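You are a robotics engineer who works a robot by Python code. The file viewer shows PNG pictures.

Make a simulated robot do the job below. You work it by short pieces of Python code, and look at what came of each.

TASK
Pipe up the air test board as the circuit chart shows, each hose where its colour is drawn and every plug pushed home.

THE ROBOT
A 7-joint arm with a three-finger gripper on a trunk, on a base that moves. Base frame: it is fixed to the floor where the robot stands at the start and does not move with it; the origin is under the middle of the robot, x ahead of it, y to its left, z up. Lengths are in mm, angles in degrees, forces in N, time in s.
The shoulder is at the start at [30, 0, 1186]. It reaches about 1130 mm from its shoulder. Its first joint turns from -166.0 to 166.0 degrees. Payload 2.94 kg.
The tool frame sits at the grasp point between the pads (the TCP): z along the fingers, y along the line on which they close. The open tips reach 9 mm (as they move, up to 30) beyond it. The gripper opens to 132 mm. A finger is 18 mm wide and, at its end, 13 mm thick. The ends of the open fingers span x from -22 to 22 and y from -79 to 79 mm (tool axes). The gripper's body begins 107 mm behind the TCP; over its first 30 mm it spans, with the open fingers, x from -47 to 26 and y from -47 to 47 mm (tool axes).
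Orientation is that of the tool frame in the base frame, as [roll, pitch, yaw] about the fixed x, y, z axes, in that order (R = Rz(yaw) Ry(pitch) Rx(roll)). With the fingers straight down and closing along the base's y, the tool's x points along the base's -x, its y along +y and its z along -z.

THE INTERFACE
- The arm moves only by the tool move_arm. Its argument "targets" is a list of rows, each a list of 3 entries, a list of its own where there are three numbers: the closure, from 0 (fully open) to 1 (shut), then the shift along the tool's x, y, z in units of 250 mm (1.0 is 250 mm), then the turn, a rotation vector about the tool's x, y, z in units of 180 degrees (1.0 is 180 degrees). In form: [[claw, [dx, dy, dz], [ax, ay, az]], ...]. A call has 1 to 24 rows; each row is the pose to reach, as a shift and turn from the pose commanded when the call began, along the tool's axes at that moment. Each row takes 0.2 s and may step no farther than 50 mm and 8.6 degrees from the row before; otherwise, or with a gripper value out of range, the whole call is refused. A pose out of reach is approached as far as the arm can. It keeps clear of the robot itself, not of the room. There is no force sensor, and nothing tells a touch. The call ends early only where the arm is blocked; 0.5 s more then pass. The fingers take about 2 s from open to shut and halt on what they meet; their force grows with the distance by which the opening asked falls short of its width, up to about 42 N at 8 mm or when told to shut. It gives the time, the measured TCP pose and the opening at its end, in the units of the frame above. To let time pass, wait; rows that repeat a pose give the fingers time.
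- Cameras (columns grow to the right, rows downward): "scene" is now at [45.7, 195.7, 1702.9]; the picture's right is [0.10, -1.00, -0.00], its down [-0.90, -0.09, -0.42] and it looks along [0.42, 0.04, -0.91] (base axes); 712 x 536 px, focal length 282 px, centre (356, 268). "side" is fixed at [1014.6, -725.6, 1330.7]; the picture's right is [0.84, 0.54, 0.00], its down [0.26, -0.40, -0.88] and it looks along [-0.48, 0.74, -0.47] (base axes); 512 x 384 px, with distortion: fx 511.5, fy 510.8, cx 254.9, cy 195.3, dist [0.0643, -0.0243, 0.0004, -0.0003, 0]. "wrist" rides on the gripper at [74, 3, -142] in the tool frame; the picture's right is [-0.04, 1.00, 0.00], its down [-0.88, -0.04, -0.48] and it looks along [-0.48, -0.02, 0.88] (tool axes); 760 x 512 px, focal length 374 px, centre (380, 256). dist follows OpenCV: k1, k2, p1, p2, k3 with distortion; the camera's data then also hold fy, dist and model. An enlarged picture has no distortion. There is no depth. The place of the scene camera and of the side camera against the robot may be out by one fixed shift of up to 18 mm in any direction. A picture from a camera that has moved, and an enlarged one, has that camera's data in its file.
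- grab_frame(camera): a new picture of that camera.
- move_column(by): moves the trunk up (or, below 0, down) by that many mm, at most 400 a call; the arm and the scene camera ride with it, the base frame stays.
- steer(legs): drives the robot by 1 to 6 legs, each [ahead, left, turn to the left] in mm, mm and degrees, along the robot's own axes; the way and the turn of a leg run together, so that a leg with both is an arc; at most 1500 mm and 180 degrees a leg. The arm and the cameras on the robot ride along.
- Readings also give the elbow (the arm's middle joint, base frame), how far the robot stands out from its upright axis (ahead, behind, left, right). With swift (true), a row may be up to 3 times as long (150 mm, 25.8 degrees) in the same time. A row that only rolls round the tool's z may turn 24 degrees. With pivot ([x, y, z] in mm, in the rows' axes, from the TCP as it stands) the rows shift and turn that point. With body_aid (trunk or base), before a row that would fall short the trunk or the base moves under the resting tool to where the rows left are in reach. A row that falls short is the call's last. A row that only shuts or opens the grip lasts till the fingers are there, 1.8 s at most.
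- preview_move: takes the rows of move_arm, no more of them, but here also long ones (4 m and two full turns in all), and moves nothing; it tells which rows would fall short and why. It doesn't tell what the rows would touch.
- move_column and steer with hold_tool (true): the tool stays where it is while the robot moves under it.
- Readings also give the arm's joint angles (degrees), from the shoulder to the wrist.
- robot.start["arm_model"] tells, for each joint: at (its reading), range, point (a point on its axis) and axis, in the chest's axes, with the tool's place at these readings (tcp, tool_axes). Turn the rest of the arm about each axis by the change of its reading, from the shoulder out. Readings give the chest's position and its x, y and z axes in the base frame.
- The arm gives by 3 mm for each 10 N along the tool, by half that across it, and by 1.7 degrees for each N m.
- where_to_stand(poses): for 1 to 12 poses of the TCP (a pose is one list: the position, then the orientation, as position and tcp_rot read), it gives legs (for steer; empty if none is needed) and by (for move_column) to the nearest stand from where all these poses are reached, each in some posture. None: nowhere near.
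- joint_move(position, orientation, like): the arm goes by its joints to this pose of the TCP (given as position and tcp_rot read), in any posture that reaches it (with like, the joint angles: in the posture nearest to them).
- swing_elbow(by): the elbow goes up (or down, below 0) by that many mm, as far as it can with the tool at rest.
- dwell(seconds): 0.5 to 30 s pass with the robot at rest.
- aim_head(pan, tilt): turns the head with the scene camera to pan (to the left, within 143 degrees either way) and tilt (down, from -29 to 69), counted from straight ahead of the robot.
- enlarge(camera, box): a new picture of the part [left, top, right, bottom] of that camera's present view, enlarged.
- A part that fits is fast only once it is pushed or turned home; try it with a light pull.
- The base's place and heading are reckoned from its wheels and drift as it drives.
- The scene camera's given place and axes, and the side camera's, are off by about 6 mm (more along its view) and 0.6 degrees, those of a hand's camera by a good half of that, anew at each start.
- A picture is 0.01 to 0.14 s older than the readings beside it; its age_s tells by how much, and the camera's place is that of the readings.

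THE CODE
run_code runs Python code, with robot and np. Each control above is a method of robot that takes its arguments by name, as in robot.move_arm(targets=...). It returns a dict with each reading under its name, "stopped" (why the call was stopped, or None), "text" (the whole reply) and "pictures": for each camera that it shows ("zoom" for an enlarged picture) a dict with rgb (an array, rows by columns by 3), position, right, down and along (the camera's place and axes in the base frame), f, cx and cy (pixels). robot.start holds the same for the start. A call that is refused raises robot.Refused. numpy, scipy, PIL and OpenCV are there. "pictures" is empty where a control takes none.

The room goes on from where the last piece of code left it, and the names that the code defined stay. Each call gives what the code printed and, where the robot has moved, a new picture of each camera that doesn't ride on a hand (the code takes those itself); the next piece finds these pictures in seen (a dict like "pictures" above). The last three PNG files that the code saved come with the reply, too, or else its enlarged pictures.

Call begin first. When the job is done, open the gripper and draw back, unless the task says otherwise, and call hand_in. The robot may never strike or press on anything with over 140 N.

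Request:
begin()

```text
The code runs in /workdir/runs/start0.
clock: 0.0
position: [422.6, -272.1, 1155.6]
tcp_rot: [-180.0, -0.1, 179.9]
finger_gap: 132.0
joint angles: [34.8, -5.2, 26.4, 99.7, 0.1, 59.0, -34.9]
elbow: [113.1, -56.9, 1602.4]
trunk travel left (down, up): [-250.0, 290.0]
robot x, y, heading: [-1.1, -2.1, -0.0]
stands out: [488.0, 270.0, 277.0, 361.0]
chest position: [4.2, -1.2, 1185.3]
chest axes: [[1.0, 0.0, -0.0029], [0.0, 1.0, 0.0007], [0.0029, -0.0007, 1.0]]
head pan, tilt: [5.5, 64.8]
at 0 s; pictures: scene, side
```

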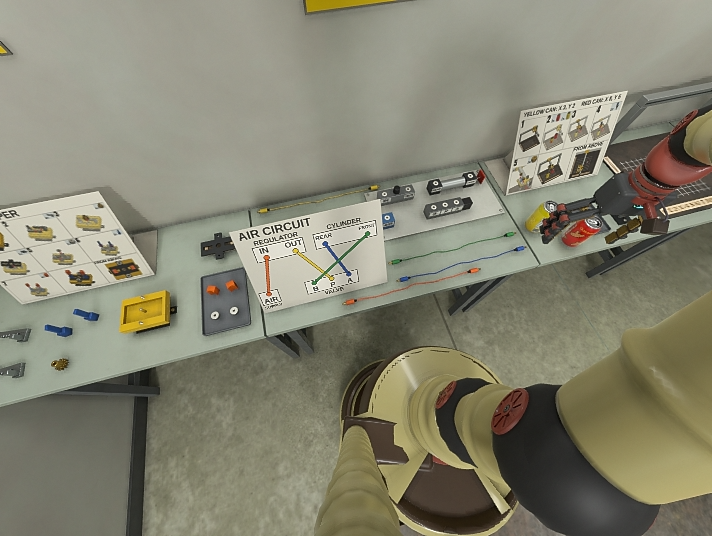

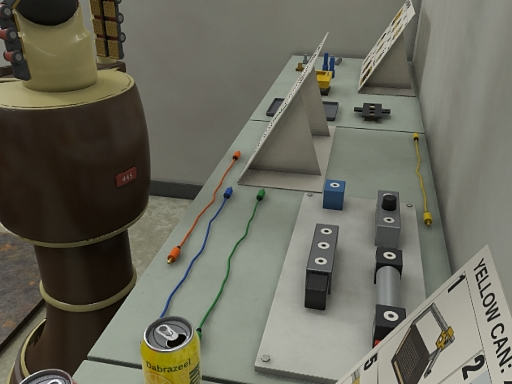

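```python
from PIL import Image
import json
def save(p,name): Image.fromarray(np.asarray(p['rgb']).astype('uint8')).save(name)
print({k:v for k,v in robot.start.items() if k not in('pictures',)})
r=robot.enlarge(camera='scene',box=[220,180,400,320]); save(r['pictures']['zoom'],'a.png')
r=robot.enlarge(camera='scene',box=[360,150,540,300]); save(r['pictures']['zoom'],'b.png')
print({k:v for k,v in r['pictures']['zoom'].items() if k!='rgb'}, r['pictures']['zoom']['rgb'].shape)
r=robot.grab_frame(camera='wrist'); save(r['pictures']['wrist'],'c.png')
print(r['text'])
```

```text
{'stopped': None, 'text': 'clock: 0.0\nposition: [422.6, -272.1, 1155.6]\ntcp_rot: [-180.0, -0.1, 179.9]\nfinger_gap: 132.0\njoint angles: [34.8, -5.2, 26.4, 99.7, 0.1, 59.0, -34.9]\nelbow: [113.1, -56.9, 1602.4]\ntrunk travel left (down, up): [-250.0, 290.0]\nrobot x, y, heading: [-1.1, -2.1, -0.0]\nstands out: [488.0, 270.0, 277.0, 361.0]\nchest position: [4.2, -1.2, 1185.3]\nchest axes: [[1.0, 0.0, -0.0029], [0.0, 1.0, 0.0007], [0.0029, -0.0007, 1.0]]\nhead pan, tilt: [5.5, 64.8]', 'clock': 0.0, 'position': [422.6, -272.1, 1155.6], 'tcp_rot': [-180.0, -0.1, 179.9], 'finger_gap': 132.0, 'joint angles': [34.8, -5.2, 26.4, 99.7, 0.1, 59.0, -34.9], 'elbow': [113.1, -56.9, 1602.4], 'trunk travel left (down, up)': [-250.0, 290.0], 'robot x, y, heading': [-1.1, -2.1, -0.0], 'stands out': [488.0, 270.0, 277.0, 361.0], 'chest position': [4.2, -1.2, 1185.3], 'chest axes': [[1.0, 0.0, -0.0029], [0.0, 1.0, 0.0007], [0.0029, -0.0007, 1.0]], 'head pan, tilt': [5.5, 64.8], 'arm_model': {'at': [34.85, -5.18, 26.39, 99.7, 0.07, 58.99, -34.89], 'range': [[-164.0, 164.0], [-84.0, 118.0], [-26.0, 95.0], [2.0, 147.0], [-164.0, 164.0], [-115.0, 115.0], [-172.0, 172.0]], 'point': [[27.1, 0.7, -176.8], [26.6, 0.8, 1.1],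 [9.3, 12.5, 223.8], [107.0, -55.7, 417.5], [217.6, -132.7, 385.7], [415.7, -270.4, 242.2], [416.0, -270.5, 172.2]], 'axis': [[0.0029, -0.0007, -1.0], [0.5714, 0.8207, 0.0011], [0.5714, 0.8207, 0.0011], [0.5714, 0.8207, 0.0011], [0.7056, -0.4906, -0.5113], [0.5719, 0.8203, 0.0021], [0.0048, -0.0008, -1.0]], 'slides': [False, False, False, False, False, False, False], 'tcp': [417.0, -270.6, -25.8], 'tool_axes': [[-1.0, -0.0001, -0.0048], [-0.0001, 1.0, -0.0008], [0.0048, -0.0008, -1.0]]}}
{'position': array([  45.7,  195.7, 1702.9]), 'right': array([ 0.0965, -0.9953, -0.001 ]), 'down': array([-0.9017, -0.087 , -0.4234]), 'along': array([ 0.4214,  0.0417, -0.9059]), 'f': 1009.5, 'cx': 20.1, 'cy': 421.7, 'age_s': 0.029} (536, 712, 3)
taken
at 0 s; pictures: a.png, b.png, c.png
```

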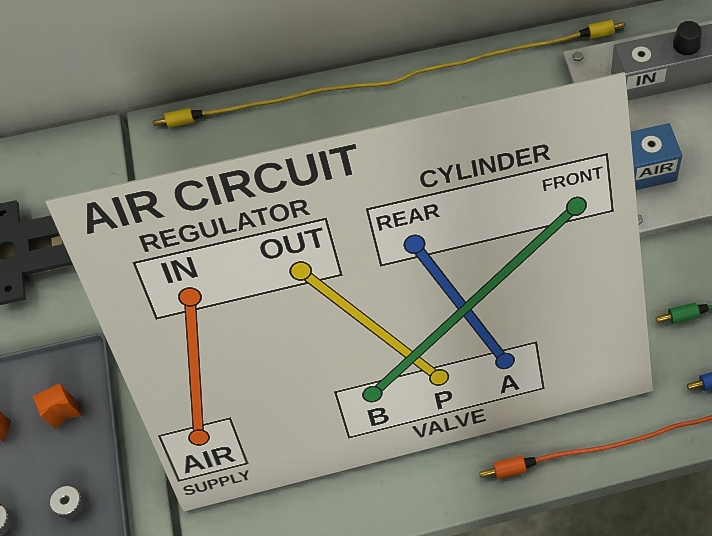

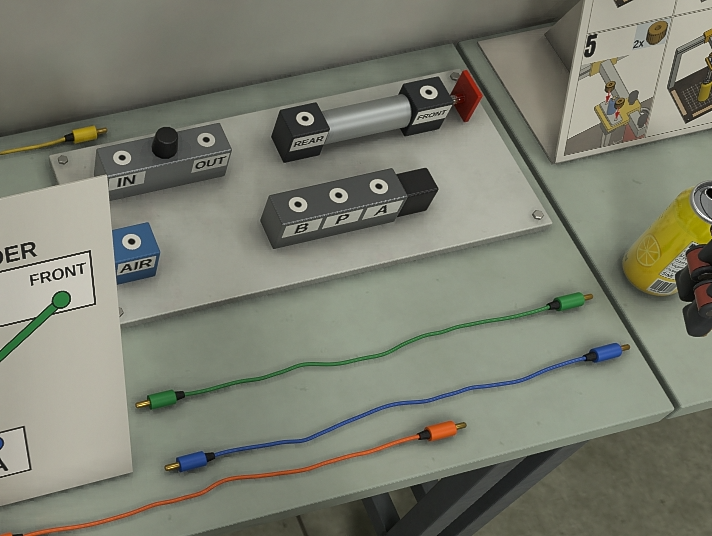

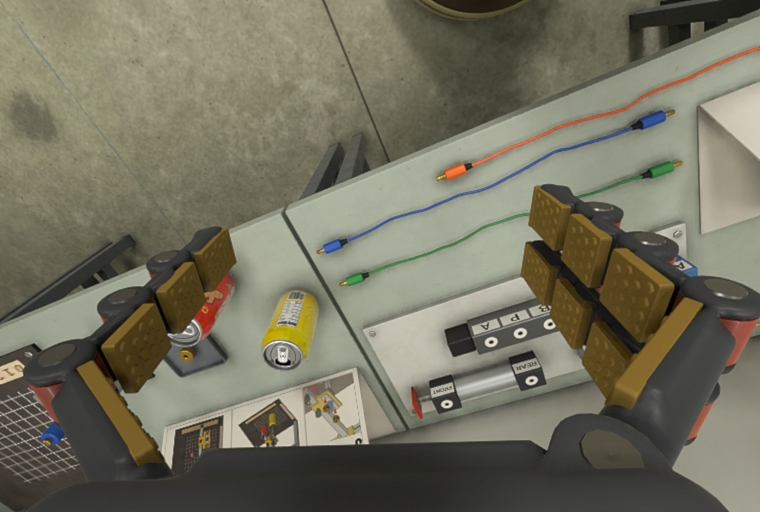

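```python
import cv2, time
from scipy.spatial.transform import Rotation as Rot
from scipy.optimize import least_squares
np.set_printoptions(precision=2,suppress=True,linewidth=150)
def Rm(rpy): return Rot.from_euler('xyz',rpy,degrees=True).as_matrix()
def rpy(R): return Rot.from_matrix(R).as_euler('xyz',degrees=True)
def ray(p,u,v):
    if p.get('dist') is not None:
        K=np.array([[p['f'],0,p['cx']],[0,p.get('fy',p['f']),p['cy']],[0,0,1.]])
        x,y=cv2.undistortPoints(np.array([[[u,v]]],float),K,np.array(p['dist'],float))[0,0]
    else: x,y=(u-p['cx'])/p['f'],(v-p['cy'])/p['f']
    d=np.array(p['along'])+x*np.array(p['right'])+y*np.array(p['down'])
    return np.array(p['position'],float),d/np.linalg.norm(d)
def tri(obs):
    A=np.zeros((3,3));b=np.zeros(3);rs=[]
    for p,u,v in obs:
        o,d=ray(p,u,v);M=np.eye(3)-np.outer(d,d);A+=M;b+=M@o;rs.append((o,M))
    X=np.linalg.solve(A,b)
    return X,[round(float(np.linalg.norm(M@(X-o))),2) for o,M in rs]
def onz(p,u,v,z):
    o,d=ray(p,u,v);return o+d*(z-o[2])/d[2]
def proj(p,X):
    d=np.asarray(X,float)-p['position'];z=d@np.array(p['along'])
    return np.array([p['cx']+p['f']*(d@np.array(p['right']))/z,p['cy']+p['f']*(d@np.array(p['down']))/z]).T
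W0=r['pictures']['wrist']
print({k:v for k,v in W0.items() if k!='rgb'})
S0=robot.start['pictures']['side'];print({k:v for k,v in S0.items() if k!='rgb'})
Zb=robot.enlarge(camera='scene',box=[360,150,540,300])['pictures']['zoom']
Za=robot.enlarge(camera='scene',box=[220,180,400,320])['pictures']['zoom']
pts={'A':((379,186),(491,342),(321,261)),'P':((338,195),(521,333),(323,245)),'B':((297,204),(550,324),(326,231)),'REAR':((305,118),(532,380),(389,256)),'FRONT':((428,92),(447,404),(391,316)),
'screwFR':((537,215),(372,333),(266,358)),'orangeR':((441,431),(456,172),(174,254)),'blueL':((192,462),(652,120),(228,192)),'greenL':((161,399),(661,170),(261,194))}
for k,(a,b,c) in pts.items():
    print(k,*tri([(Zb,*a),(W0,*b),(S0,*c)]))
print('AIR',*tri([(Zb,131,241),(S0,335,184)]))
print('IN',*tri([(Zb,122,158),(S0,388,195)]))
print('OUT',*tri([(Zb,206,140),(S0,389,220)]))
print('yelR',*tri([(Zb,85,134),(S0,428,217)]))
print('yelL',*tri([(Za,178,119),(S0,415,136)]))
print('chartTR',*tri([(Za,626,73),(S0,322,38)]))
print('chartTL',*tri([(Za,47,201),(S0,328,32)]))
print('chartBR',*tri([(Za,653,390),(S0,238,184)]))
```

```text
{'position': array([ 351.1, -268.6, 1297.7]), 'right': array([ 0.04,  1.  , -0.  ]), 'down': array([ 0.88, -0.04,  0.47]), 'along': array([ 0.47, -0.02, -0.88]), 'f': 374.1, 'cx': 380.0, 'cy': 256.0, 'age_s': 0.046}
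{'position': array([1014.6, -725.6, 1330.7]), 'right': array([0.84, 0.54, 0.  ]), 'down': array([ 0.26, -0.4 , -0.88]), 'along': array([-0.48,  0.74, -0.47]), 'f': 511.5, 'cx': 254.9, 'cy': 195.3, 'fy': 510.8, 'dist': array([ 0.06, -0.02,  0.  , -0.  ,  0.  ]), 'model': 'radial', 'age_s': 0.038}
A [ 744.44 -112.54  857.  ] [2.34, 3.16, 1.74]
P [727.84 -69.71 857.56] [2.48, 2.91, 1.54]
B [713.07 -27.88 856.96] [2.84, 3.68, 2.08]
REAR [828.84 -38.11 855.85] [2.07, 2.46, 1.24]
FRONT [ 879.41 -173.6   855.76] [2.79, 3.35, 1.4]
screwFR [ 755.79 -295.46  814.24] [3.07, 3.73, 1.38]
orangeR [ 490.46 -172.73  811.33] [1.89, 2.06, 1.16]
blueL [435.33  67.44 811.26] [1.9, 3.34, 2.57]
greenL [499.88  99.23 810.48] [1.88, 3.58, 2.73]
AIR [649.25 143.17 859.5 ] [0.7, 0.7]
IN [754.92 157.82 857.93] [0.87, 0.87]
OUT [788.72  69.99 856.36] [0.75, 0.75]
yelR [826.53 199.43 809.76] [1.9, 1.9]
yelL [670.22 616.49 809.37] [1.85, 1.85]
chartTR [ 553.23  190.42 1114.64] [27.31, 27.31]
chartTL [ 413.45  568.92 1066.86] [1.0, 1.0]
chartBR [422.01 124.66 805.26] [0.73, 0.73]
at 0 s; pictures: 005_zoom.png, 006_zoom.png
```

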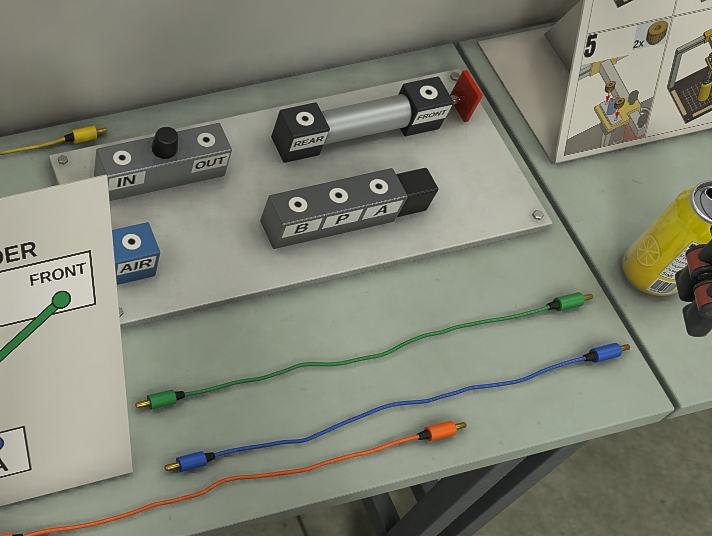

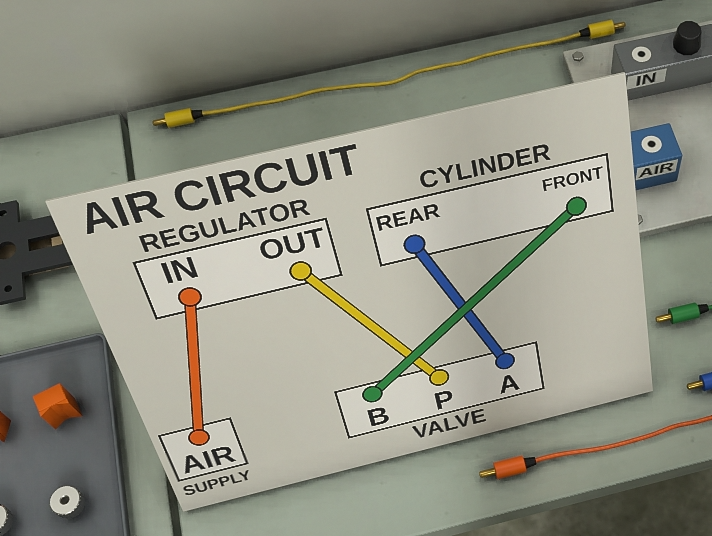

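```python
th=np.radians(20.3)
U=np.array([np.cos(th),np.sin(th),0]);V=np.array([-np.sin(th),np.cos(th),0]);Z=np.array([0,0,1.])
B=np.stack([U,V,Z],1)
def b2w(u,v,z): return B@np.array([u,v,z],float)
def w2b(X): return np.asarray(X)@B
class St: pass
st=St(); st.p=np.array(robot.start['position']); st.R=Rm(robot.start['tcp_rot']); st.cp=st.p.copy(); st.cR=st.R.copy(); st.g=0.; st.last=robot.start
def upd(r):
    st.p=np.array(r['position'],float); st.R=Rm(r['tcp_rot']); st.last=r
def sync(): st.cp=st.p.copy(); st.cR=st.R.copy()
def status():
    r=st.last
    print('t',r['clock'],'tcp(b)',w2b(st.p),'err(b)',w2b(st.p-st.cp),'rerr(b)',w2b(Rot.from_matrix(st.R@st.cR.T).as_rotvec(degrees=True)),'gap',r['finger_gap'],'J',r['joint angles'],'elb',w2b(r['elbow']),'stop',r['stopped'])
def mkrows(path,g,p0,R0):
    return [[float(g),(R0.T@(p-p0)/250).tolist(),(Rot.from_matrix(R0.T@R).as_rotvec(degrees=True)/180).tolist()] for p,R in path]
def interp(p0,R0,p,R,step=40,astep=7.5,piv=None):
    rv=Rot.from_matrix(R0.T@R).as_rotvec()
    piv=np.zeros(3) if piv is None else np.asarray(piv,float)
    n=int(max(1,np.ceil((np.linalg.norm(p-p0)+np.linalg.norm(piv)*np.linalg.norm(rv)*0.5)/step),np.ceil(np.degrees(np.linalg.norm(rv))/astep)))
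    out=[]
    for i in range(1,n+1):
        Ri=R0@Rot.from_rotvec(rv*i/n).as_matrix()
        q=(p0+R0@piv)*(1-i/n)+(p+R@piv)*i/n
        out.append((q-Ri@piv,Ri))
    return out
def runpath(path,g=None,quiet=False,**kw):
    if g is not None: st.g=g
    for i in range(0,len(path),24):
        ch=path[i:i+24]
        r=robot.move_arm(targets=mkrows(ch,st.g,st.cp,st.cR),**kw); upd(r)
        st.cp,st.cR=ch[-1][0].copy(),ch[-1][1].copy()
        if r['stopped'] or np.linalg.norm(st.p-st.cp)>25:
            print('!! STOP',r['text']); status(); sync(); raise RuntimeError('stopped')
    if not quiet: status()
    return r
def go(p=None,R=None,g=None,step=40,astep=7.5,piv=None,quiet=False,**kw):
    p=st.cp if p is None else np.asarray(p,float); R=st.cR if R is None else R
    return runpath(interp(st.cp,st.cR,p,R,step,astep,piv),g,quiet,**kw)
def grip(g,n=1,quiet=False): return runpath([(st.cp,st.cR)]*n,g,quiet)
def prev(poses):
    path=[];p0,R0=st.cp,st.cR
    r=robot.preview_move(targets=mkrows(poses,st.g,st.cp,st.cR)); print(r['text']); return r
def frame(z,x):
    z=np.asarray(z,float);z=z/np.linalg.norm(z);x=np.asarray(x,float);x=x-z*(x@z);x/=np.linalg.norm(x)
    return np.stack([x,np.cross(z,x),z],1)
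def snap(cam='wrist',name=None):
    p=robot.grab_frame(camera=cam)['pictures'][cam]; p['tp']=st.p.copy(); p['tR']=st.R.copy()
    if name: save(p,name)
    return p
def zoom(cam,box,name=None):
    p=robot.enlarge(camera=cam,box=[int(b) for b in box])['pictures']['zoom']; p['tp']=st.p.copy(); p['tR']=st.R.copy()
    if name: save(p,name)
    return p
def zoomat(cam,X,w,name=None):
    p=snap(cam); h,wd=p['rgb'].shape[:2]; u,v=proj(p,X); hh=w*h/wd
    u=np.clip(u,w/2,wd-w/2); v=np.clip(v,hh/2,h-hh/2)
    return zoom(cam,[round(u-w/2),round(v-hh/2),round(u+w/2),round(v+hh/2)],name)
Rd=frame(-Z,-U)
r=go(b2w(470,-380,980),Rd)
print(r['text'], r['pictures'].keys())
W1=snap('wrist','a.png')
s=zoomat('side',st.p+30*Z,200,'b.png')
```

```text
t 2.6 tcp(b) [ 470.09 -379.35  980.  ] err(b) [0.09 0.65 0.  ] rerr(b) [0.2 0.  0.2] gap 132.0 J [19.6, 15.7, 32.4, 87.8, 0.3, 44.1, -40.2] elb [ 224.25 -173.16 1522.  ] stop None
clock: 2.6
position: [572.5, -192.7, 980.0]
tcp_rot: [179.8, 0.0, -159.5]
finger_gap: 132.0
joint angles: [19.6, 15.7, 32.4, 87.8, 0.3, 44.1, -40.2]
elbow: [270.4, -84.6, 1522.0]
joints allow a turn about the tool's z of: [210.0, -130.0]
trunk travel left (down, up): [-250.0, 290.0]
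robot x, y, heading: [-1.1, -2.1, -0.0]
stands out: [637.0, 270.0, 278.0, 277.0]
chest position: [3.7, -0.6, 1185.7]
chest axes: [[1.0, 0.0, -0.0045], [0.0, 1.0, 0.0004], [0.0045, -0.0004, 1.0]]
head pan, tilt: [5.5, 64.8] dict_keys([])
at 3 s; pictures: scene, side, a.png, b.png
```

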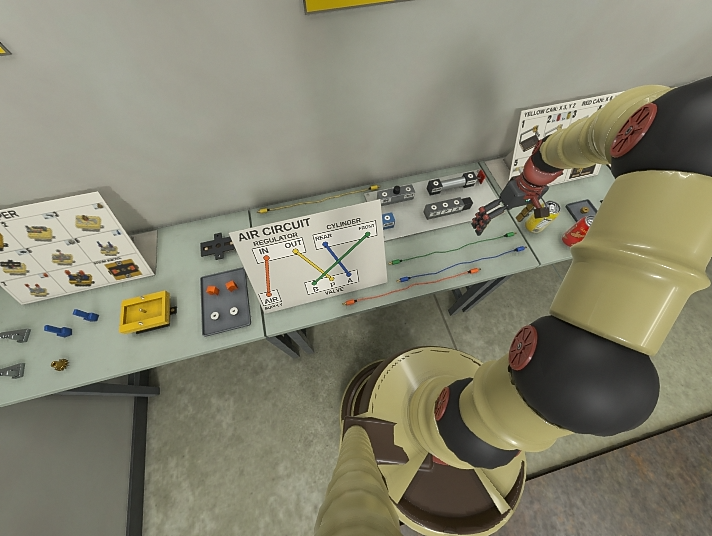

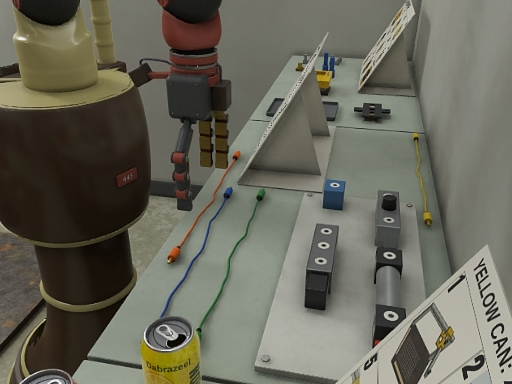

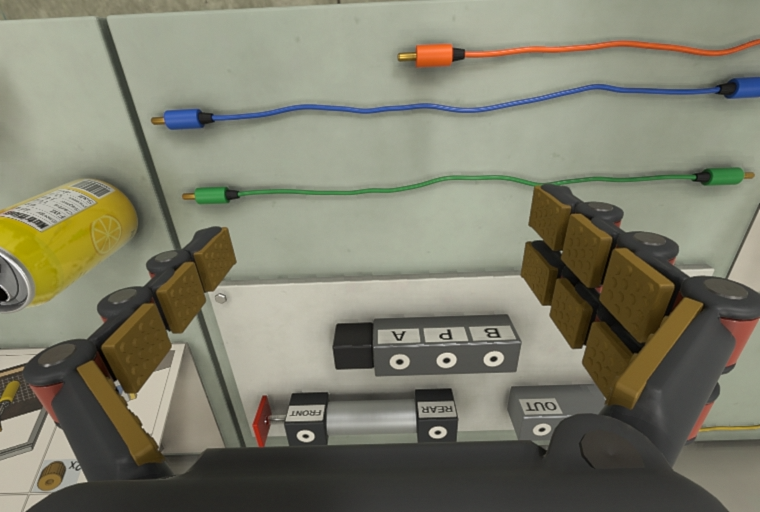

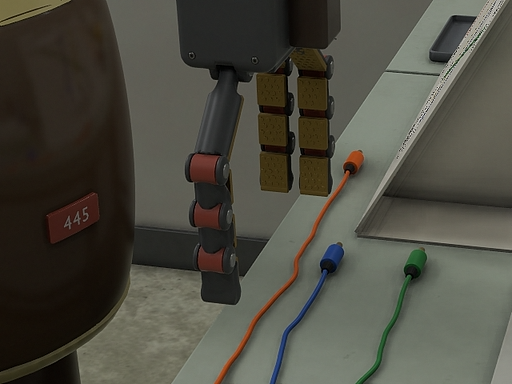

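```python
for g in (0.5,0.75,0.88):
    grip(g)
s1=zoomat('side',st.p+10*Z,100,'a.png')
W2=snap('wrist','b.png')
go(R=frame(-Z,-V))
s2=zoomat('side',st.p+30*Z,140,'c.png')
```

```text
t 4.8 tcp(b) [ 470.52 -379.62  981.9 ] err(b) [0.52 0.38 1.9 ] rerr(b) [-0.2 -0.1  0.2] gap 65.4 J [19.6, 15.3, 32.5, 88.1, 0.0, 43.7, -40.0] elb [ 224.09 -170.43 1521.2 ] stop None
t 6.0 tcp(b) [ 470.71 -379.69  981.7 ] err(b) [0.71 0.31 1.7 ] rerr(b) [-0.2 -0.   0.2] gap 32.8 J [19.6, 15.4, 32.5, 88.1, 0.0, 43.8, -40.0] elb [ 224.09 -170.43 1521.2 ] stop None
t 7.0 tcp(b) [ 470.88 -379.22  982.1 ] err(b) [0.88 0.78 2.1 ] rerr(b) [-0.1 -0.   0.2] gap 15.5 J [19.6, 15.4, 32.5, 88.1, 0.0, 43.9, -40.0] elb [ 224.09 -170.43 1521.2 ] stop None
t 9.9 tcp(b) [ 470.92 -379.98  981.5 ] err(b) [0.92 0.02 1.5 ] rerr(b) [ 0.1 -0.1 -0. ] gap 15.5 J [19.7, 15.5, 32.5, 88.0, 0.2, 43.8, -130.2] elb [ 222.08 -173.85 1520.7 ] stop None
at 10 s; pictures: scene, side, a.png, b.png, c.png
```

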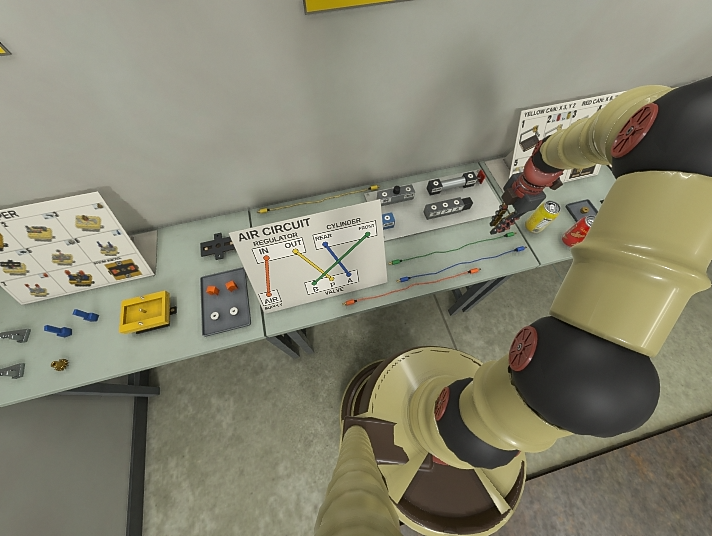

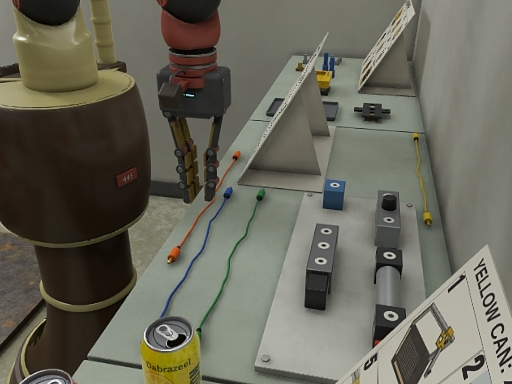

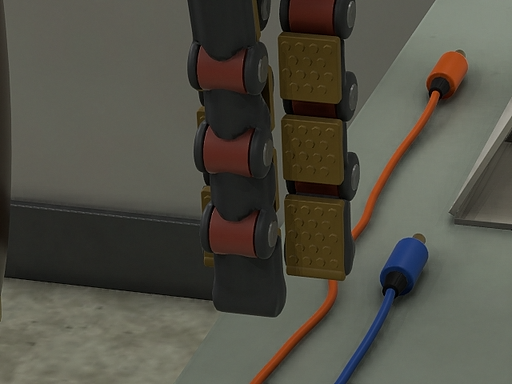

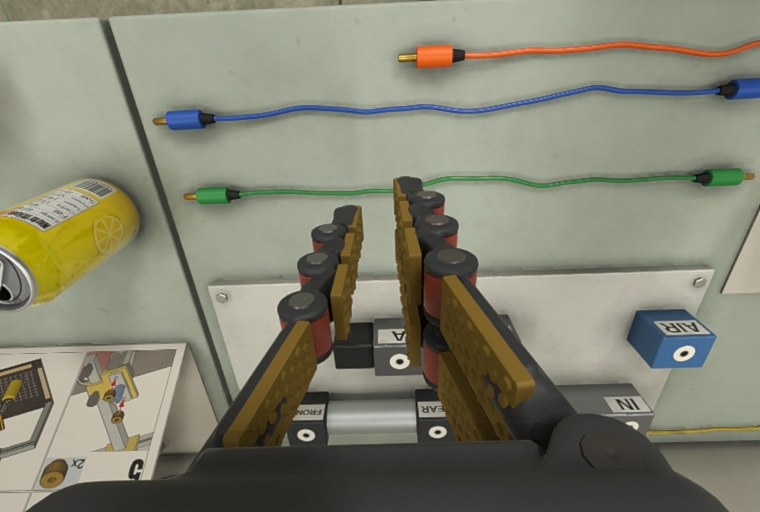

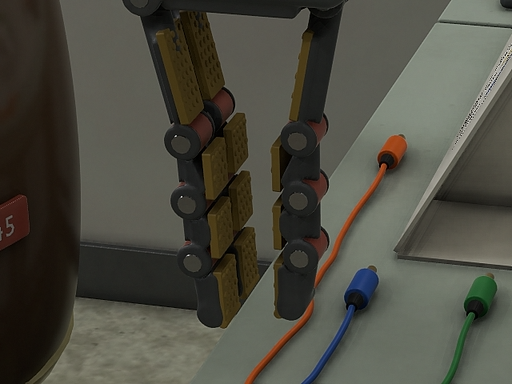

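```python
AM=robot.start['arm_model']
q0=np.array(AM['at']);QR=np.array(AM['range']);PT=np.array(AM['point']);AX=np.array(AM['axis']);AX/=np.linalg.norm(AX,axis=1)[:,None]
def fk(q,cp=None,cR=None):
    cp=np.array(st.last['chest position']) if cp is None else cp
    cR=np.array(st.last['chest axes']).T if cR is None else cR
    R=np.eye(3);t=np.zeros(3);pts=[]
    for i in range(7):
        pts.append(cp+cR@(R@PT[i]+t))
        Ri=Rot.from_rotvec(AX[i]*np.radians(q[i]-q0[i])).as_matrix()
        t=t+R@(PT[i]-Ri@PT[i]);R=R@Ri
    return cp+cR@(R@np.array(AM['tcp'])+t), cR@R@np.array(AM['tool_axes']).T, np.array(pts)
p,R,pts=fk(st.last['joint angles']);print(p,st.p,rpy(R),rpy(st.R))
def ik(p,R,qs,cp=None,lim=True):
    qs=np.array(qs,float)
    def f(q):
        a,b,_=fk(q,cp)
        return np.r_[a-p,Rot.from_matrix(b@R.T).as_rotvec(degrees=True)*5,(q-qs)*np.array([.002,.02,.05,.02,.002,.002,.002])]
    s=least_squares(f,np.clip(qs,QR[:,0]+.1,QR[:,1]-.1),bounds=(QR[:,0],QR[:,1]))
    return s.x,np.linalg.norm(s.fun[:6])
SK={'A':(659.2,-363.8),'P':(658.5,-318),'B':(659.2,-273.6),'REAR':(764.2,-323.4),'FRONT':(764.6,-468),'AIR':(658.7,-91),'IN':(762.9,-113.9),'OUT':(764.1,-208)}
def Rins(yaw,al=0):
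    h=np.cos(np.radians(yaw))*U+np.sin(np.radians(yaw))*V
    return frame(h*np.cos(np.radians(al))-Z*np.sin(np.radians(al)),Z)
for k,yaw in (('REAR',0),('A',0),('P',0),('B',0),('FRONT',0),('OUT',0),('IN',15),('AIR',15)):
    R=Rins(yaw);p=b2w(*SK[k],881)-22*R[:,2]
    for seed in ([20,15,32,88,45,-60,150],[20,15,32,88,-135,60,-30]):
        q,e=ik(p,R,seed);print(k,q.round(0),round(e,2),'elbow',w2b(fk(q)[2][3]).round(0),'wrist',w2b(fk(q)[2][5]).round(0))
```

```text
[ 568.13 -191.89  983.94] [ 573.5 -193.   981.5] [-179.87    0.01  -69.64] [-179.9    0.1  -69.7]
REAR [ 13.  78. -10. 108. -31. -86. 172.] 58.28 elbow [ 396. -254. 1282.] wrist [ 460. -298.  875.]
REAR [  -5.   28.   95.   25. -164.   56.   -9.] 153.18 elbow [ 289.  -82. 1228.] wrist [ 532. -149.  898.]
A [ 25.  77. -10. 115. -44. -92. 172.] 39.24 elbow [ 338. -323. 1289.] wrist [ 358. -344.  875.]
A [  -1.   19.   95.   46. -164.   68.   -6.] 182.69 elbow [ 275.  -95. 1270.] wrist [ 444. -153.  896.]
P [ 22.  76. -10. 119. -41. -94. 172.] 26.91 elbow [ 356. -303. 1291.] wrist [ 360. -307.  876.]
P [  -5.   17.   95.   51. -164.   72.   -5.] 166.57 elbow [ 277.  -79. 1276.] wrist [ 428. -121.  892.]
B [ 17.  76. -10. 122. -38. -97. 172.] 17.59 elbow [ 376. -279. 1292.] wrist [ 363. -269.  878.]
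B [  -8.   77.  -10.  126. -164.  104.    4.] 149.97 elbow [ 459. -101. 1286.] wrist [408. -90. 875.]
FRONT [ 22.  80. -10.  97. -35. -79. 172.] 95.02 elbow [ 357. -310. 1265.] wrist [ 458. -404.  874.]
FRONT [   5.   38.   95.    2. -164.   39.  -14.] 190.74 elbow [ 275. -128. 1181.] wrist [ 565. -267.  920.]
OUT [  3.  77. -10. 114. -23. -91. 172.] 40.35 elbow [ 431. -186. 1290.] wrist [ 465. -201.  877.]
OUT [ -13.   24.   95.   36. -164.   64.   -7.] 115.46 elbow [ 293.  -44. 1248.] wrist [504. -70. 892.]
IN [  1.  77. -10. 115. -35. -92. 172.] 39.32 elbow [ 439. -167. 1289.] wrist [ 468. -179.  875.]
IN [ -21.   21.   95.   42. -164.   66.   -7.] 153.46 elbow [ 291.   -5. 1260.] wrist [487.  -1. 894.]
AIR [   4.   66.    9.  117.  -40. -100.  172.] 0.27 elbow [ 423. -186. 1293.] wrist [ 378. -166.  881.]
AIR [ -25.   79.  -10.  132. -164.  111.    6.] 142.84 elbow [ 470.   22. 1273.] wrist [364.  14. 872.]
at 10 s; pictures: none, as the robot has not moved
```

```python
c0=np.array(st.last['chest position'])
for du,dv,dz in ((0,0,-200),(-100,0,-200),(-100,100,-150),(-150,0,-100)):
  print('base',du,dv,dz)
  cp=c0+b2w(du,dv,dz)
  for k,yaw in (('REAR',0),('A',0),('B',0),('FRONT',0),('OUT',10),('IN',20),('AIR',20)):
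    R=Rins(yaw,3);p=b2w(*SK[k],881)-22*R[:,2]
    out=[]
    for seed in ([20,30,35,88,-45,-60,-150],[20,30,35,88,-45,-60,150],[20,30,35,88,135,60,30],[20,30,35,88,135,60,-30]):
        q,e=ik(p,R,seed,cp)
        if e<2 and not any(np.abs(q-o).max()<20 for o in out): out.append(q)
    print(' ',k,[q.round(0).tolist() for q in out])
```

```text
base 0 0 -200
  REAR [[15.0, 28.0, 35.0, 90.0, -39.0, -66.0, -164.0], [15.0, 28.0, 35.0, 90.0, 141.0, 66.0, 16.0]]
  A [[26.0, 24.0, 36.0, 99.0, -49.0, -73.0, -164.0], [26.0, 24.0, 36.0, 99.0, 131.0, 73.0, 16.0]]
  B [[17.0, 20.0, 36.0, 109.0, -39.0, -76.0, -171.0], [17.0, 20.0, 36.0, 109.0, 141.0, 76.0, 9.0]]
  FRONT [[25.0, 37.0, 34.0, 73.0, -54.0, -63.0, -151.0], [25.0, 37.0, 34.0, 73.0, 126.0, 63.0, 29.0]]
  OUT [[9.0, 26.0, 35.0, 96.0, -42.0, -69.0, -165.0], [9.0, 26.0, 35.0, 96.0, 138.0, 69.0, 15.0]]
  IN [[3.0, 25.0, 36.0, 97.0, -47.0, -71.0, -164.0], [3.0, 25.0, 36.0, 97.0, 133.0, 71.0, 16.0]]
  AIR [[6.0, 19.0, 36.0, 114.0, -48.0, -79.0, -172.0], [6.0, 19.0, 36.0, 114.0, 132.0, 79.0, 8.0]]
base -100 0 -200
  REAR [[10.0, 36.0, 34.0, 75.0, -36.0, -57.0, -160.0], [10.0, 36.0, 34.0, 75.0, 144.0, 57.0, 20.0]]
  A [[18.0, 30.0, 35.0, 87.0, -43.0, -65.0, -161.0], [18.0, 30.0, 35.0, 87.0, 137.0, 65.0, 19.0]]
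  B [[11.0, 26.0, 35.0, 96.0, -34.0, -67.0, -167.0], [11.0, 26.0, 35.0, 96.0, 146.0, 67.0, 13.0]]
  FRONT [[20.0, 45.0, 32.0, 57.0, -52.0, -54.0, -145.0], [20.0, 45.0, 32.0, 57.0, 128.0, 54.0, 35.0]]
  OUT [[4.0, 33.0, 34.0, 80.0, -40.0, -61.0, -160.0], [4.0, 33.0, 34.0, 80.0, 140.0, 61.0, 20.0]]
  IN [[-0.0, 33.0, 34.0, 81.0, -46.0, -63.0, -158.0], [-0.0, 33.0, 34.0, 81.0, 134.0, 63.0, 22.0]]
  AIR [[1.0, 24.0, 36.0, 99.0, -44.0, -72.0, -166.0], [1.0, 24.0, 36.0, 99.0, 136.0, 72.0, 14.0]]
base -100 100 -150
  REAR [[17.0, 47.0, 33.0, 61.0, -46.0, -57.0, -153.0], [17.0, 47.0, 33.0, 61.0, 134.0, 57.0, 27.0]]
  A [[25.0, 41.0, 34.0, 72.0, -52.0, -65.0, -155.0], [25.0, 41.0, 34.0, 72.0, 128.0, 65.0, 25.0]]
  B [[19.0, 36.0, 35.0, 84.0, -43.0, -68.0, -163.0], [19.0, 36.0, 35.0, 84.0, 137.0, 68.0, 17.0]]
  FRONT [[25.0, 62.0, 28.0, 36.0, -63.0, -53.0, -133.0], [25.0, 62.0, 28.0, 36.0, 117.0, 53.0, 47.0]]
  OUT [[12.0, 43.0, 34.0, 68.0, -49.0, -62.0, -154.0], [12.0, 43.0, 34.0, 68.0, 131.0, 62.0, 26.0]]
  IN [[8.0, 42.0, 34.0, 71.0, -55.0, -66.0, -153.0], [8.0, 42.0, 34.0, 71.0, 125.0, 66.0, 27.0]]
  AIR [[11.0, 33.0, 35.0, 90.0, -54.0, -74.0, -163.0], [11.0, 33.0, 35.0, 90.0, 126.0, 74.0, 17.0]]
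base -150 0 -100
  REAR [[7.0, 51.0, 33.0, 61.0, -34.0, -56.0, -161.0], [7.0, 51.0, 33.0, 61.0, 146.0, 56.0, 19.0]]
  A [[15.0, 44.0, 35.0, 75.0, -40.0, -66.0, -163.0], [15.0, 44.0, 35.0, 75.0, 140.0, 66.0, 17.0]]
  B [[8.0, 41.0, 35.0, 83.0, -30.0, -69.0, -170.0], [8.0, 41.0, 35.0, 83.0, 150.0, 69.0, 10.0]]
  FRONT [[17.0, 62.0, 30.0, 41.0, -51.0, -52.0, -145.0], [17.0, 62.0, 30.0, 41.0, 129.0, 52.0, 35.0]]
  OUT [[2.0, 49.0, 34.0, 66.0, -38.0, -61.0, -161.0], [2.0, 49.0, 34.0, 66.0, 142.0, 61.0, 19.0]]
  IN [[-2.0, 48.0, 34.0, 67.0, -44.0, -63.0, -159.0], [-2.0, 48.0, 34.0, 67.0, 136.0, 63.0, 21.0]]
  AIR [[-1.0, 40.0, 36.0, 86.0, -42.0, -73.0, -168.0], [-1.0, 40.0, 36.0, 86.0, 138.0, 73.0, 12.0]]
at 10 s; pictures: none, as the robot has not moved
```

```python
S=snap('side')
for nm,uv in {'back1':(449,255),'back2':(423,132),'front1':(88,356),'front2':(248,120),'standBR':(323,191),'standFR':(238,184),'standBL':(336,127),'boardFR':(255,367),'boardFL':(305,193),'boardBL':(414,205)}.items():
    print(nm,w2b(onz(S,*uv,803 if 'board' not in nm else 813)))
print('can',w2b(onz(W1,125,215,803)),'gap',w2b(onz(W1,105,20,803)),w2b(onz(W1,205,310,803)))
zoom('wrist',[340,20,520,140],'a.png')
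zoom('side',[370,110,512,260],'b.png')
zoom('side',[290,170,420,340],'c.png')
```

```text
back1 [ 874.03 -215.6   803.  ]
back2 [869.29 402.09 803.  ]
front1 [ 365.33 -573.62  803.  ]
front2 [364.15 395.88 803.  ]
standBR [631.1  -17.41 803.  ]
standFR [438.5  -24.56 803.  ]
standBL [627.46 392.12 803.  ]
boardFR [ 594.77 -554.59  813.  ]
boardFL [595.41 -54.33 813.  ]
boardBL [821.1 -58.8 813. ]
can [ 517.67 -614.41  803.  ] gap [ 368.07 -573.74  803.  ] [ 626.79 -569.65  803.  ]
at 10 s; pictures: a.png, b.png, c.png
```

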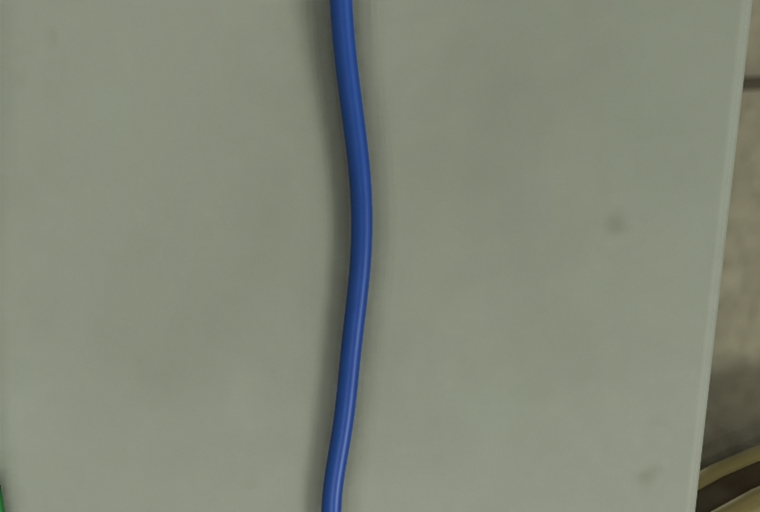

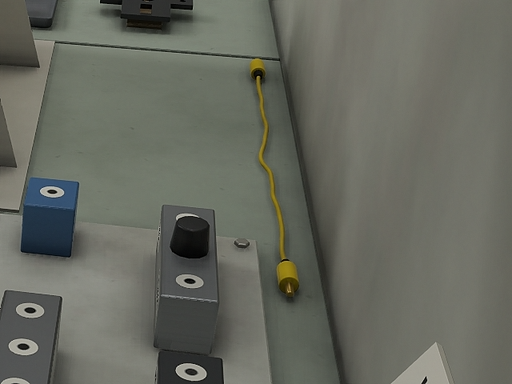

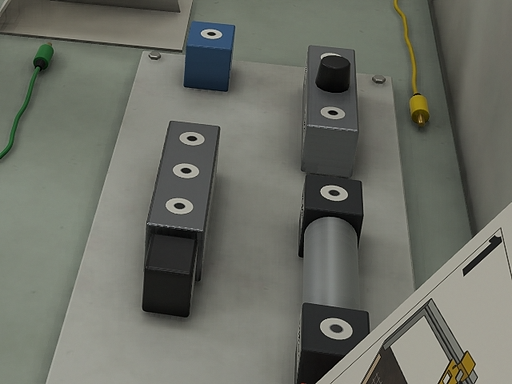

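```python
go(b2w(480,-330,1000),Rd,g=0.0)
r=robot.move_column(by=-230,hold_tool=True); upd(r); print(r['text']); status(); sync()
go(b2w(560,-300,980),frame(-Z+0.25*U,-U))
W=snap('wrist','a.png')
```

```text
t 12.9 tcp(b) [ 479.83 -328.79 1002.5 ] err(b) [-0.17  1.21  2.5 ] rerr(b) [-0.3  0.2 -0.2] gap 132.1 J [14.9, 11.3, 32.6, 91.6, -0.3, 44.3, -34.9] elb [ 216.86 -144.73 1537.7 ] stop None
clock: 17.7
position: [563.7, -142.4, 1002.5]
tcp_rot: [-179.8, -0.1, -159.6]
finger_gap: 132.1
joint angles: [15.0, 1.9, 24.5, 82.3, -0.1, 71.1, -35.4]
elbow: [167.6, -38.7, 1367.0]
trunk travel left (down, up): [-20.0, 520.0]
robot x, y, heading: [-1.1, -2.1, -0.0]
stands out: [617.0, 270.0, 278.0, 270.0]
chest position: [4.4, -0.8, 958.7]
chest axes: [[1.0, 0.0, -0.0039], [0.0, 1.0, 0.0], [0.0039, 0.0, 1.0]]
head pan, tilt: [5.5, 64.8]
t 17.7 tcp(b) [ 479.28 -329.12 1002.5 ] err(b) [-0.72  0.88  2.5 ] rerr(b) [-0.2  0.1  0.1] gap 132.1 J [15.0, 1.9, 24.5, 82.3, -0.1, 71.1, -35.4] elb [ 143.76  -94.44 1367.  ] stop None
t 19.5 tcp(b) [ 560.03 -301.95  977.9 ] err(b) [ 0.03 -1.95 -2.1 ] rerr(b) [ 0.1   0.04 -0.08] gap 132.1 J [11.9, 1.0, 27.6, 83.8, 9.1, 55.8, -36.5] elb [ 153.36  -89.25 1358.9 ] stop None
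at 20 s; pictures: scene, side, a.png
```

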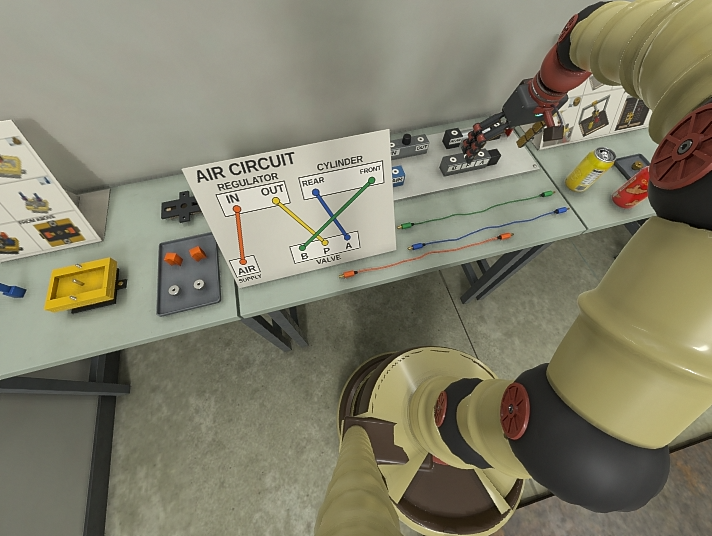

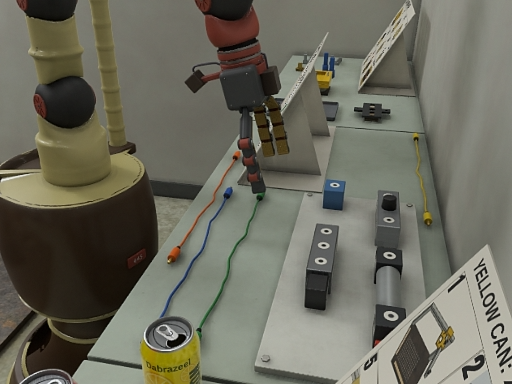

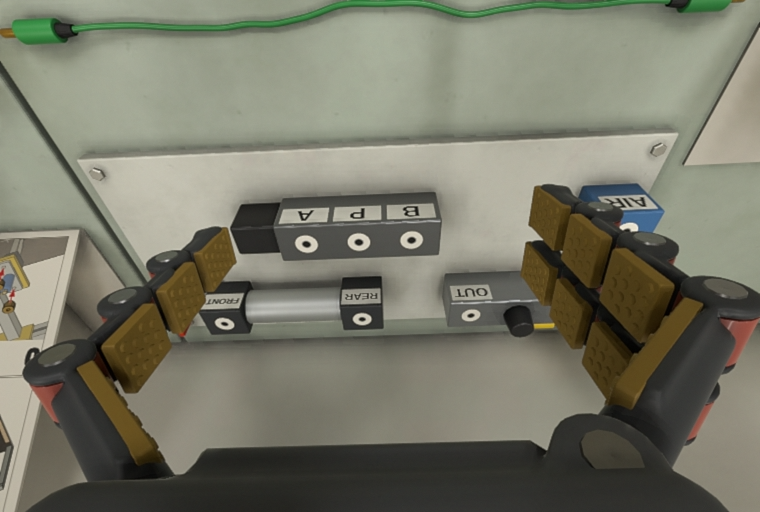

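```python
def lookpose(X,dist,az,el):
    # camera looks at X from azimuth az (deg, bench; 0 = looking along +U), elevation el; gripper body on the far side
    h=np.cos(np.radians(az))*U+np.sin(np.radians(az))*V
    a=h*np.cos(np.radians(el))-Z*np.sin(np.radians(el))
    e2=np.radians(el+14)
    z=h*np.cos(e2)-Z*np.sin(e2)
    R=frame(z,-h-0*Z if el>45 else -Z)
    cam=X-a*dist
    return cam-R@np.array([74,3,-142.]),R
views=[W,W1]
for X,d,az,el in ((b2w(710,-340,857),290,0,80),(b2w(710,-340,857),290,-60,80),(b2w(710,-360,857),290,-110,80),(b2w(710,-300,857),300,50,75),(b2w(710,-150,857),300,20,78),(b2w(710,-170,857),300,60,72)):
    p,R=lookpose(X,d,az,el); print(w2b(p), w2b(R[:,2]))
    go(p,R); views.append(snap())
im=np.vstack([np.hstack([cv2.resize(v['rgb'],None,fx=.6,fy=.6) for v in views[i:i+2]]) for i in (2,4,6)])
Image.fromarray(im).save('a.png')
```

```text
[ 723.56 -343.    995.78] [-0.07 -0.   -1.  ]
t 21.8 tcp(b) [ 723.34 -342.96  995.6 ] err(b) [-0.21  0.04 -0.18] rerr(b) [ 0.3  -0.   -0.22] gap 132.1 J [4.9, 47.9, 5.0, 34.9, -1.4, 95.5, -25.1] elb [ 364.37 -166.77 1214.7 ] stop None
[ 714.18 -353.24  995.78] [-0.03  0.06 -1.  ]
t 24.9 tcp(b) [ 714.58 -352.83  996.3 ] err(b) [0.4  0.41 0.52] rerr(b) [ 0.27 -0.07 -0.01] gap 132.1 J [7.2, 46.3, 5.7, 36.9, 2.5, 94.1, 32.6] elb [ 350.56 -179.9  1222.  ] stop None
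[ 702.54 -371.71  995.78] [ 0.02  0.07 -1.  ]
t 26.8 tcp(b) [ 702.49 -373.09  995.5 ] err(b) [-0.05 -1.38 -0.28] rerr(b) [ 0.22  0.02 -0.29] gap 132.1 J [9.4, 42.2, 7.7, 41.5, 4.2, 89.0, 80.4] elb [ 327.32 -183.35 1238.8 ] stop None
[ 711.54 -302.83 1006.09] [ 0.01  0.01 -1.  ]
t 31.6 tcp(b) [ 712.33 -303.27 1005.4 ] err(b) [ 0.79 -0.44 -0.69] rerr(b) [ 0.01 -0.14  0.3 ] gap 132.1 J [3.4, 35.6, 10.5, 47.5, 1.1, 85.8, -73.9] elb [ 319.35 -139.46 1263.  ] stop None
[ 717.25 -150.55 1005.95] [-0.03 -0.01 -1.  ]
t 33.2 tcp(b) [ 719.28 -151.02 1006.5 ] err(b) [ 2.03 -0.47  0.55] rerr(b) [ 0.13 -0.06 -0.2 ] gap 132.1 J [-9.0, 29.1, 13.1, 54.7, -0.8, 84.4, -31.0] elb [ 313.16  -68.29 1288.  ] stop None
[ 708.11 -179.28 1005.82] [ 0.03  0.06 -1.  ]
t 35.5 tcp(b) [ 708.98 -180.59 1006.1 ] err(b) [ 0.88 -1.31  0.28] rerr(b) [0.05 0.09 0.11] gap 132.1 J [-4.7, 26.0, 14.8, 57.8, 4.0, 80.2, -76.3] elb [ 293.33  -83.56 1299.5 ] stop None
at 36 s; pictures: scene, side, a.png
```

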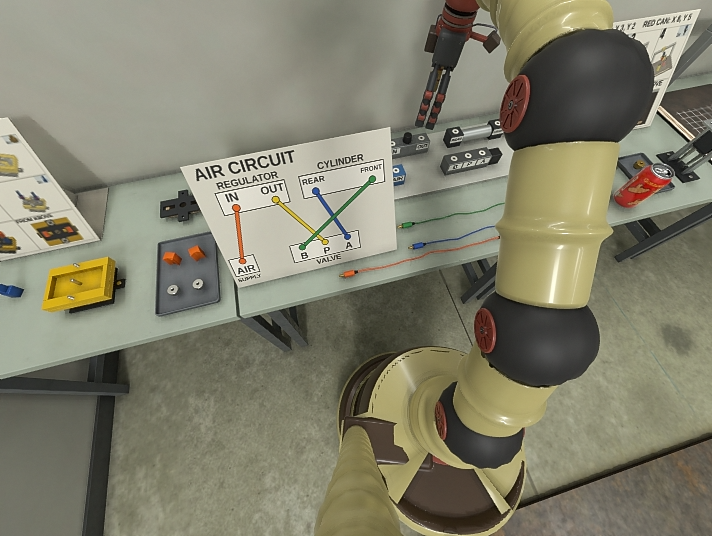

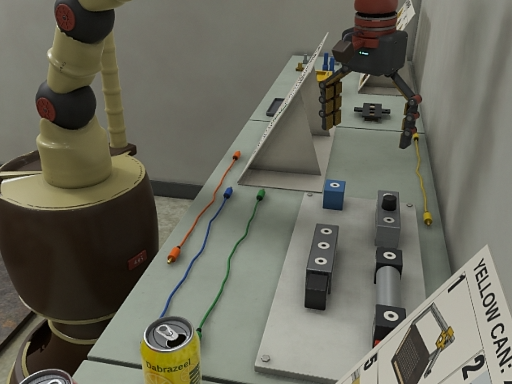

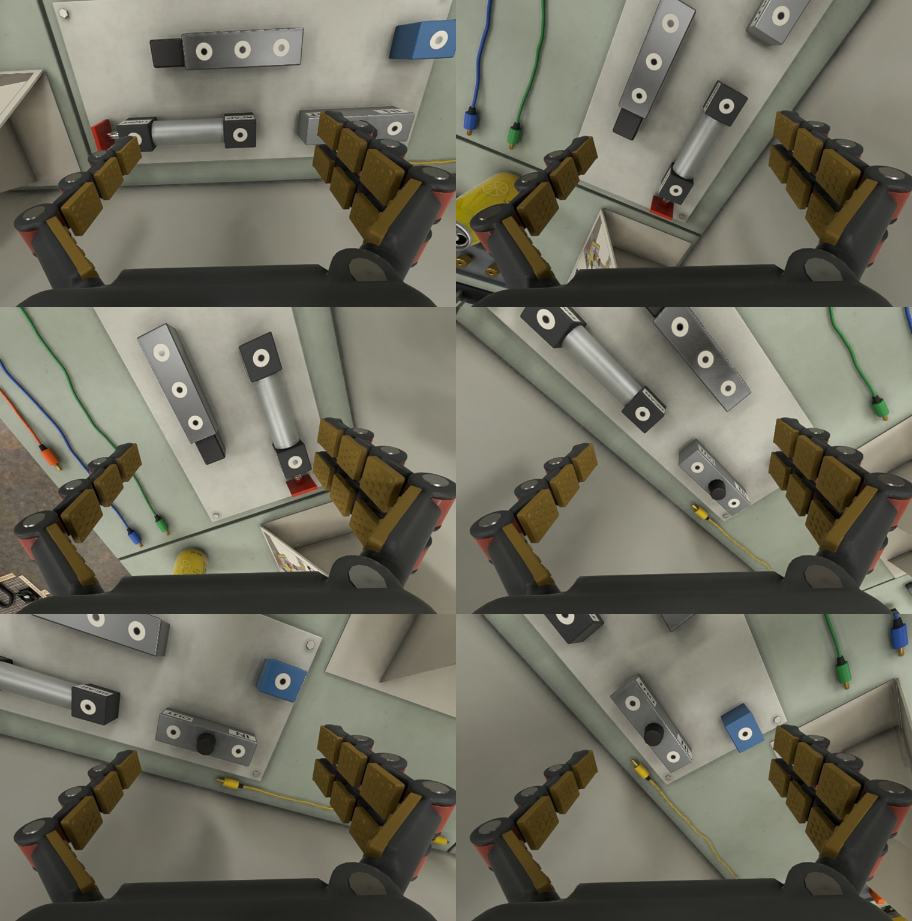

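```python
from scipy import ndimage as ndi
def rect(p,c,half,res,ax1=None,ax2=None):
    ax1=U if ax1 is None else ax1; ax2=V if ax2 is None else ax2
    g=np.arange(-half,half+1e-6,res); a,b=np.meshgrid(g,g,indexing='ij')
    X=c+a[...,None]*ax1+b[...,None]*ax2
    uv=proj(p,X.reshape(-1,3)).reshape(len(g),len(g),2).astype('float32')
    return cv2.remap(p['rgb'],uv[...,0]-0.0,uv[...,1]-0.0,cv2.INTER_CUBIC),g,uv
def ring(p,c):
    im,g,uv=rect(p,c,17,0.25)
    H,Wd=p['rgb'].shape[:2]
    u,v=proj(p,c)
    if not(14<u<Wd-14 and 14<v<H-14): return None
    gr=im.astype(float).min(2)
    k=np.arange(-11.5,11.51,.25);rr=np.hypot(*np.meshgrid(k,k))
    T=np.where((rr>3.8)&(rr<8.7),1.,0.);T=ndi.gaussian_filter(T,2)
    m=cv2.matchTemplate(gr.astype('float32'),T.astype('float32'),cv2.TM_CCOEFF_NORMED)
    i,j=np.unravel_index(m.argmax(),m.shape)
    if m.max()<0.7 or i in(0,m.shape[0]-1) or j in (0,m.shape[1]-1): return None
    di=.5*(m[i-1,j]-m[i+1,j])/(m[i-1,j]-2*m[i,j]+m[i+1,j]);dj=.5*(m[i,j-1]-m[i,j+1])/(m[i,j-1]-2*m[i,j]+m[i,j+1])
    X=c+(-5.5+(i+di)*.25)*U+(-5.5+(j+dj)*.25)*V
    return proj(p,X),m.max(),X
names=list(SK)
obs=[]
for i,vw in enumerate(views):
    s=''
    for k in names:
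        o=ring(vw,b2w(*SK[k],857))
        if o: obs.append((i,k,o[0])); s+=f' {k}:{(w2b(o[2])[:2]-SK[k]).round(1)}({o[1]:.2f})'
    print(i,s)
def corr(p,x):
    C=np.stack([p['right'],p['down'],p['along']],1)
    C2=C@Rot.from_rotvec(np.radians(x[3:6])).as_matrix()
    q=dict(p);q['position']=np.array(p['position'])+C@x[:3];q['right'],q['down'],q['along']=C2.T
    return q
def res(x):
    r=[]
    cv=[corr(v,x[:6]) for v in views]
    for i,k,uv in obs:
        j=names.index(k); r+=list(proj(cv[i],b2w(x[7+2*j],x[8+2*j],x[6]))-uv)
    return np.r_[r,x[:3]/4*.5,x[3:6]/.4*.5]
x0=np.r_[np.zeros(6),857,np.array([SK[k] for k in names]).ravel()]
s=least_squares(res,x0,loss='soft_l1');print(s.x[:7],np.std(s.fun[:-6]));print(dict(zip(names,s.x[7:].reshape(-1,2).round(1).tolist())))
print(np.sqrt(np.diag(np.linalg.inv(s.jac.T@s.jac)))[:9]*np.std(s.fun))
HE=s.x[:6].copy()
Image.fromarray(np.hstack([rect(views[2],b2w(*SK[k],857),25,.2)[0] for k in ('A','REAR','AIR')])).save('a.png')
```

```text
0  A:[-2.6 -2.7](0.90) P:[-1.8 -4.2](0.89) B:[-2.4 -4.3](0.89) REAR:[-3.8 -3.9](0.88) FRONT:[-4.6 -2.1](0.89)
1  A:[-3.2 -4.9](0.89) FRONT:[-4.9 -4.8](0.87)
2  A:[ 0.  -3.9](0.88) P:[ 0.8 -5.3](0.84) B:[ 0.1 -5.1](0.88) REAR:[-1.1 -5. ](0.89)
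3  A:[-0.6 -3.4](0.85) P:[ 0.1 -4.7](0.81) REAR:[-1.6 -4.3](0.89) FRONT:[-2.  -3.6](0.89)
4  A:[ 1.2 -1.3](0.86) P:[ 1.9 -2.7](0.80) B:[ 1.2 -2.9](0.87) REAR:[ 0.  -2.3](0.90) FRONT:[-0.3 -1.2](0.86)
5  A:[ 0.  -3.6](0.87) P:[ 0.8 -5. ](0.89) B:[ 0.2 -4.9](0.86) REAR:[-1.3 -4.8](0.90) FRONT:[-2.3 -2.8](0.89)
6  B:[ 0.3 -3.5](0.82) REAR:[-1.  -3.3](0.89)
7 
[  1.26   1.44  -0.48   0.11  -0.1   -0.13 854.9 ] 0.6439174736719839
{'A': [659.5, -367.2], 'P': [659.6, -322.3], 'B': [659.7, -277.2], 'REAR': [764.6, -327.4], 'FRONT': [764.3, -471.9], 'AIR': [658.7, -91.0], 'IN': [762.9, -113.9], 'OUT': [764.1, -208.0]}
Traceback (most recent call last):
  File "code10", line 44, in <module>
    print(np.sqrt(np.diag(np.linalg.inv(s.jac.T@s.jac)))[:9]*np.std(s.fun))
                          ~~~~~~~~~~~~~^^^^^^^^^^^^^^^
numpy.linalg.LinAlgError: Singular matrix
at 36 s; pictures: none, as the robot has not moved
```

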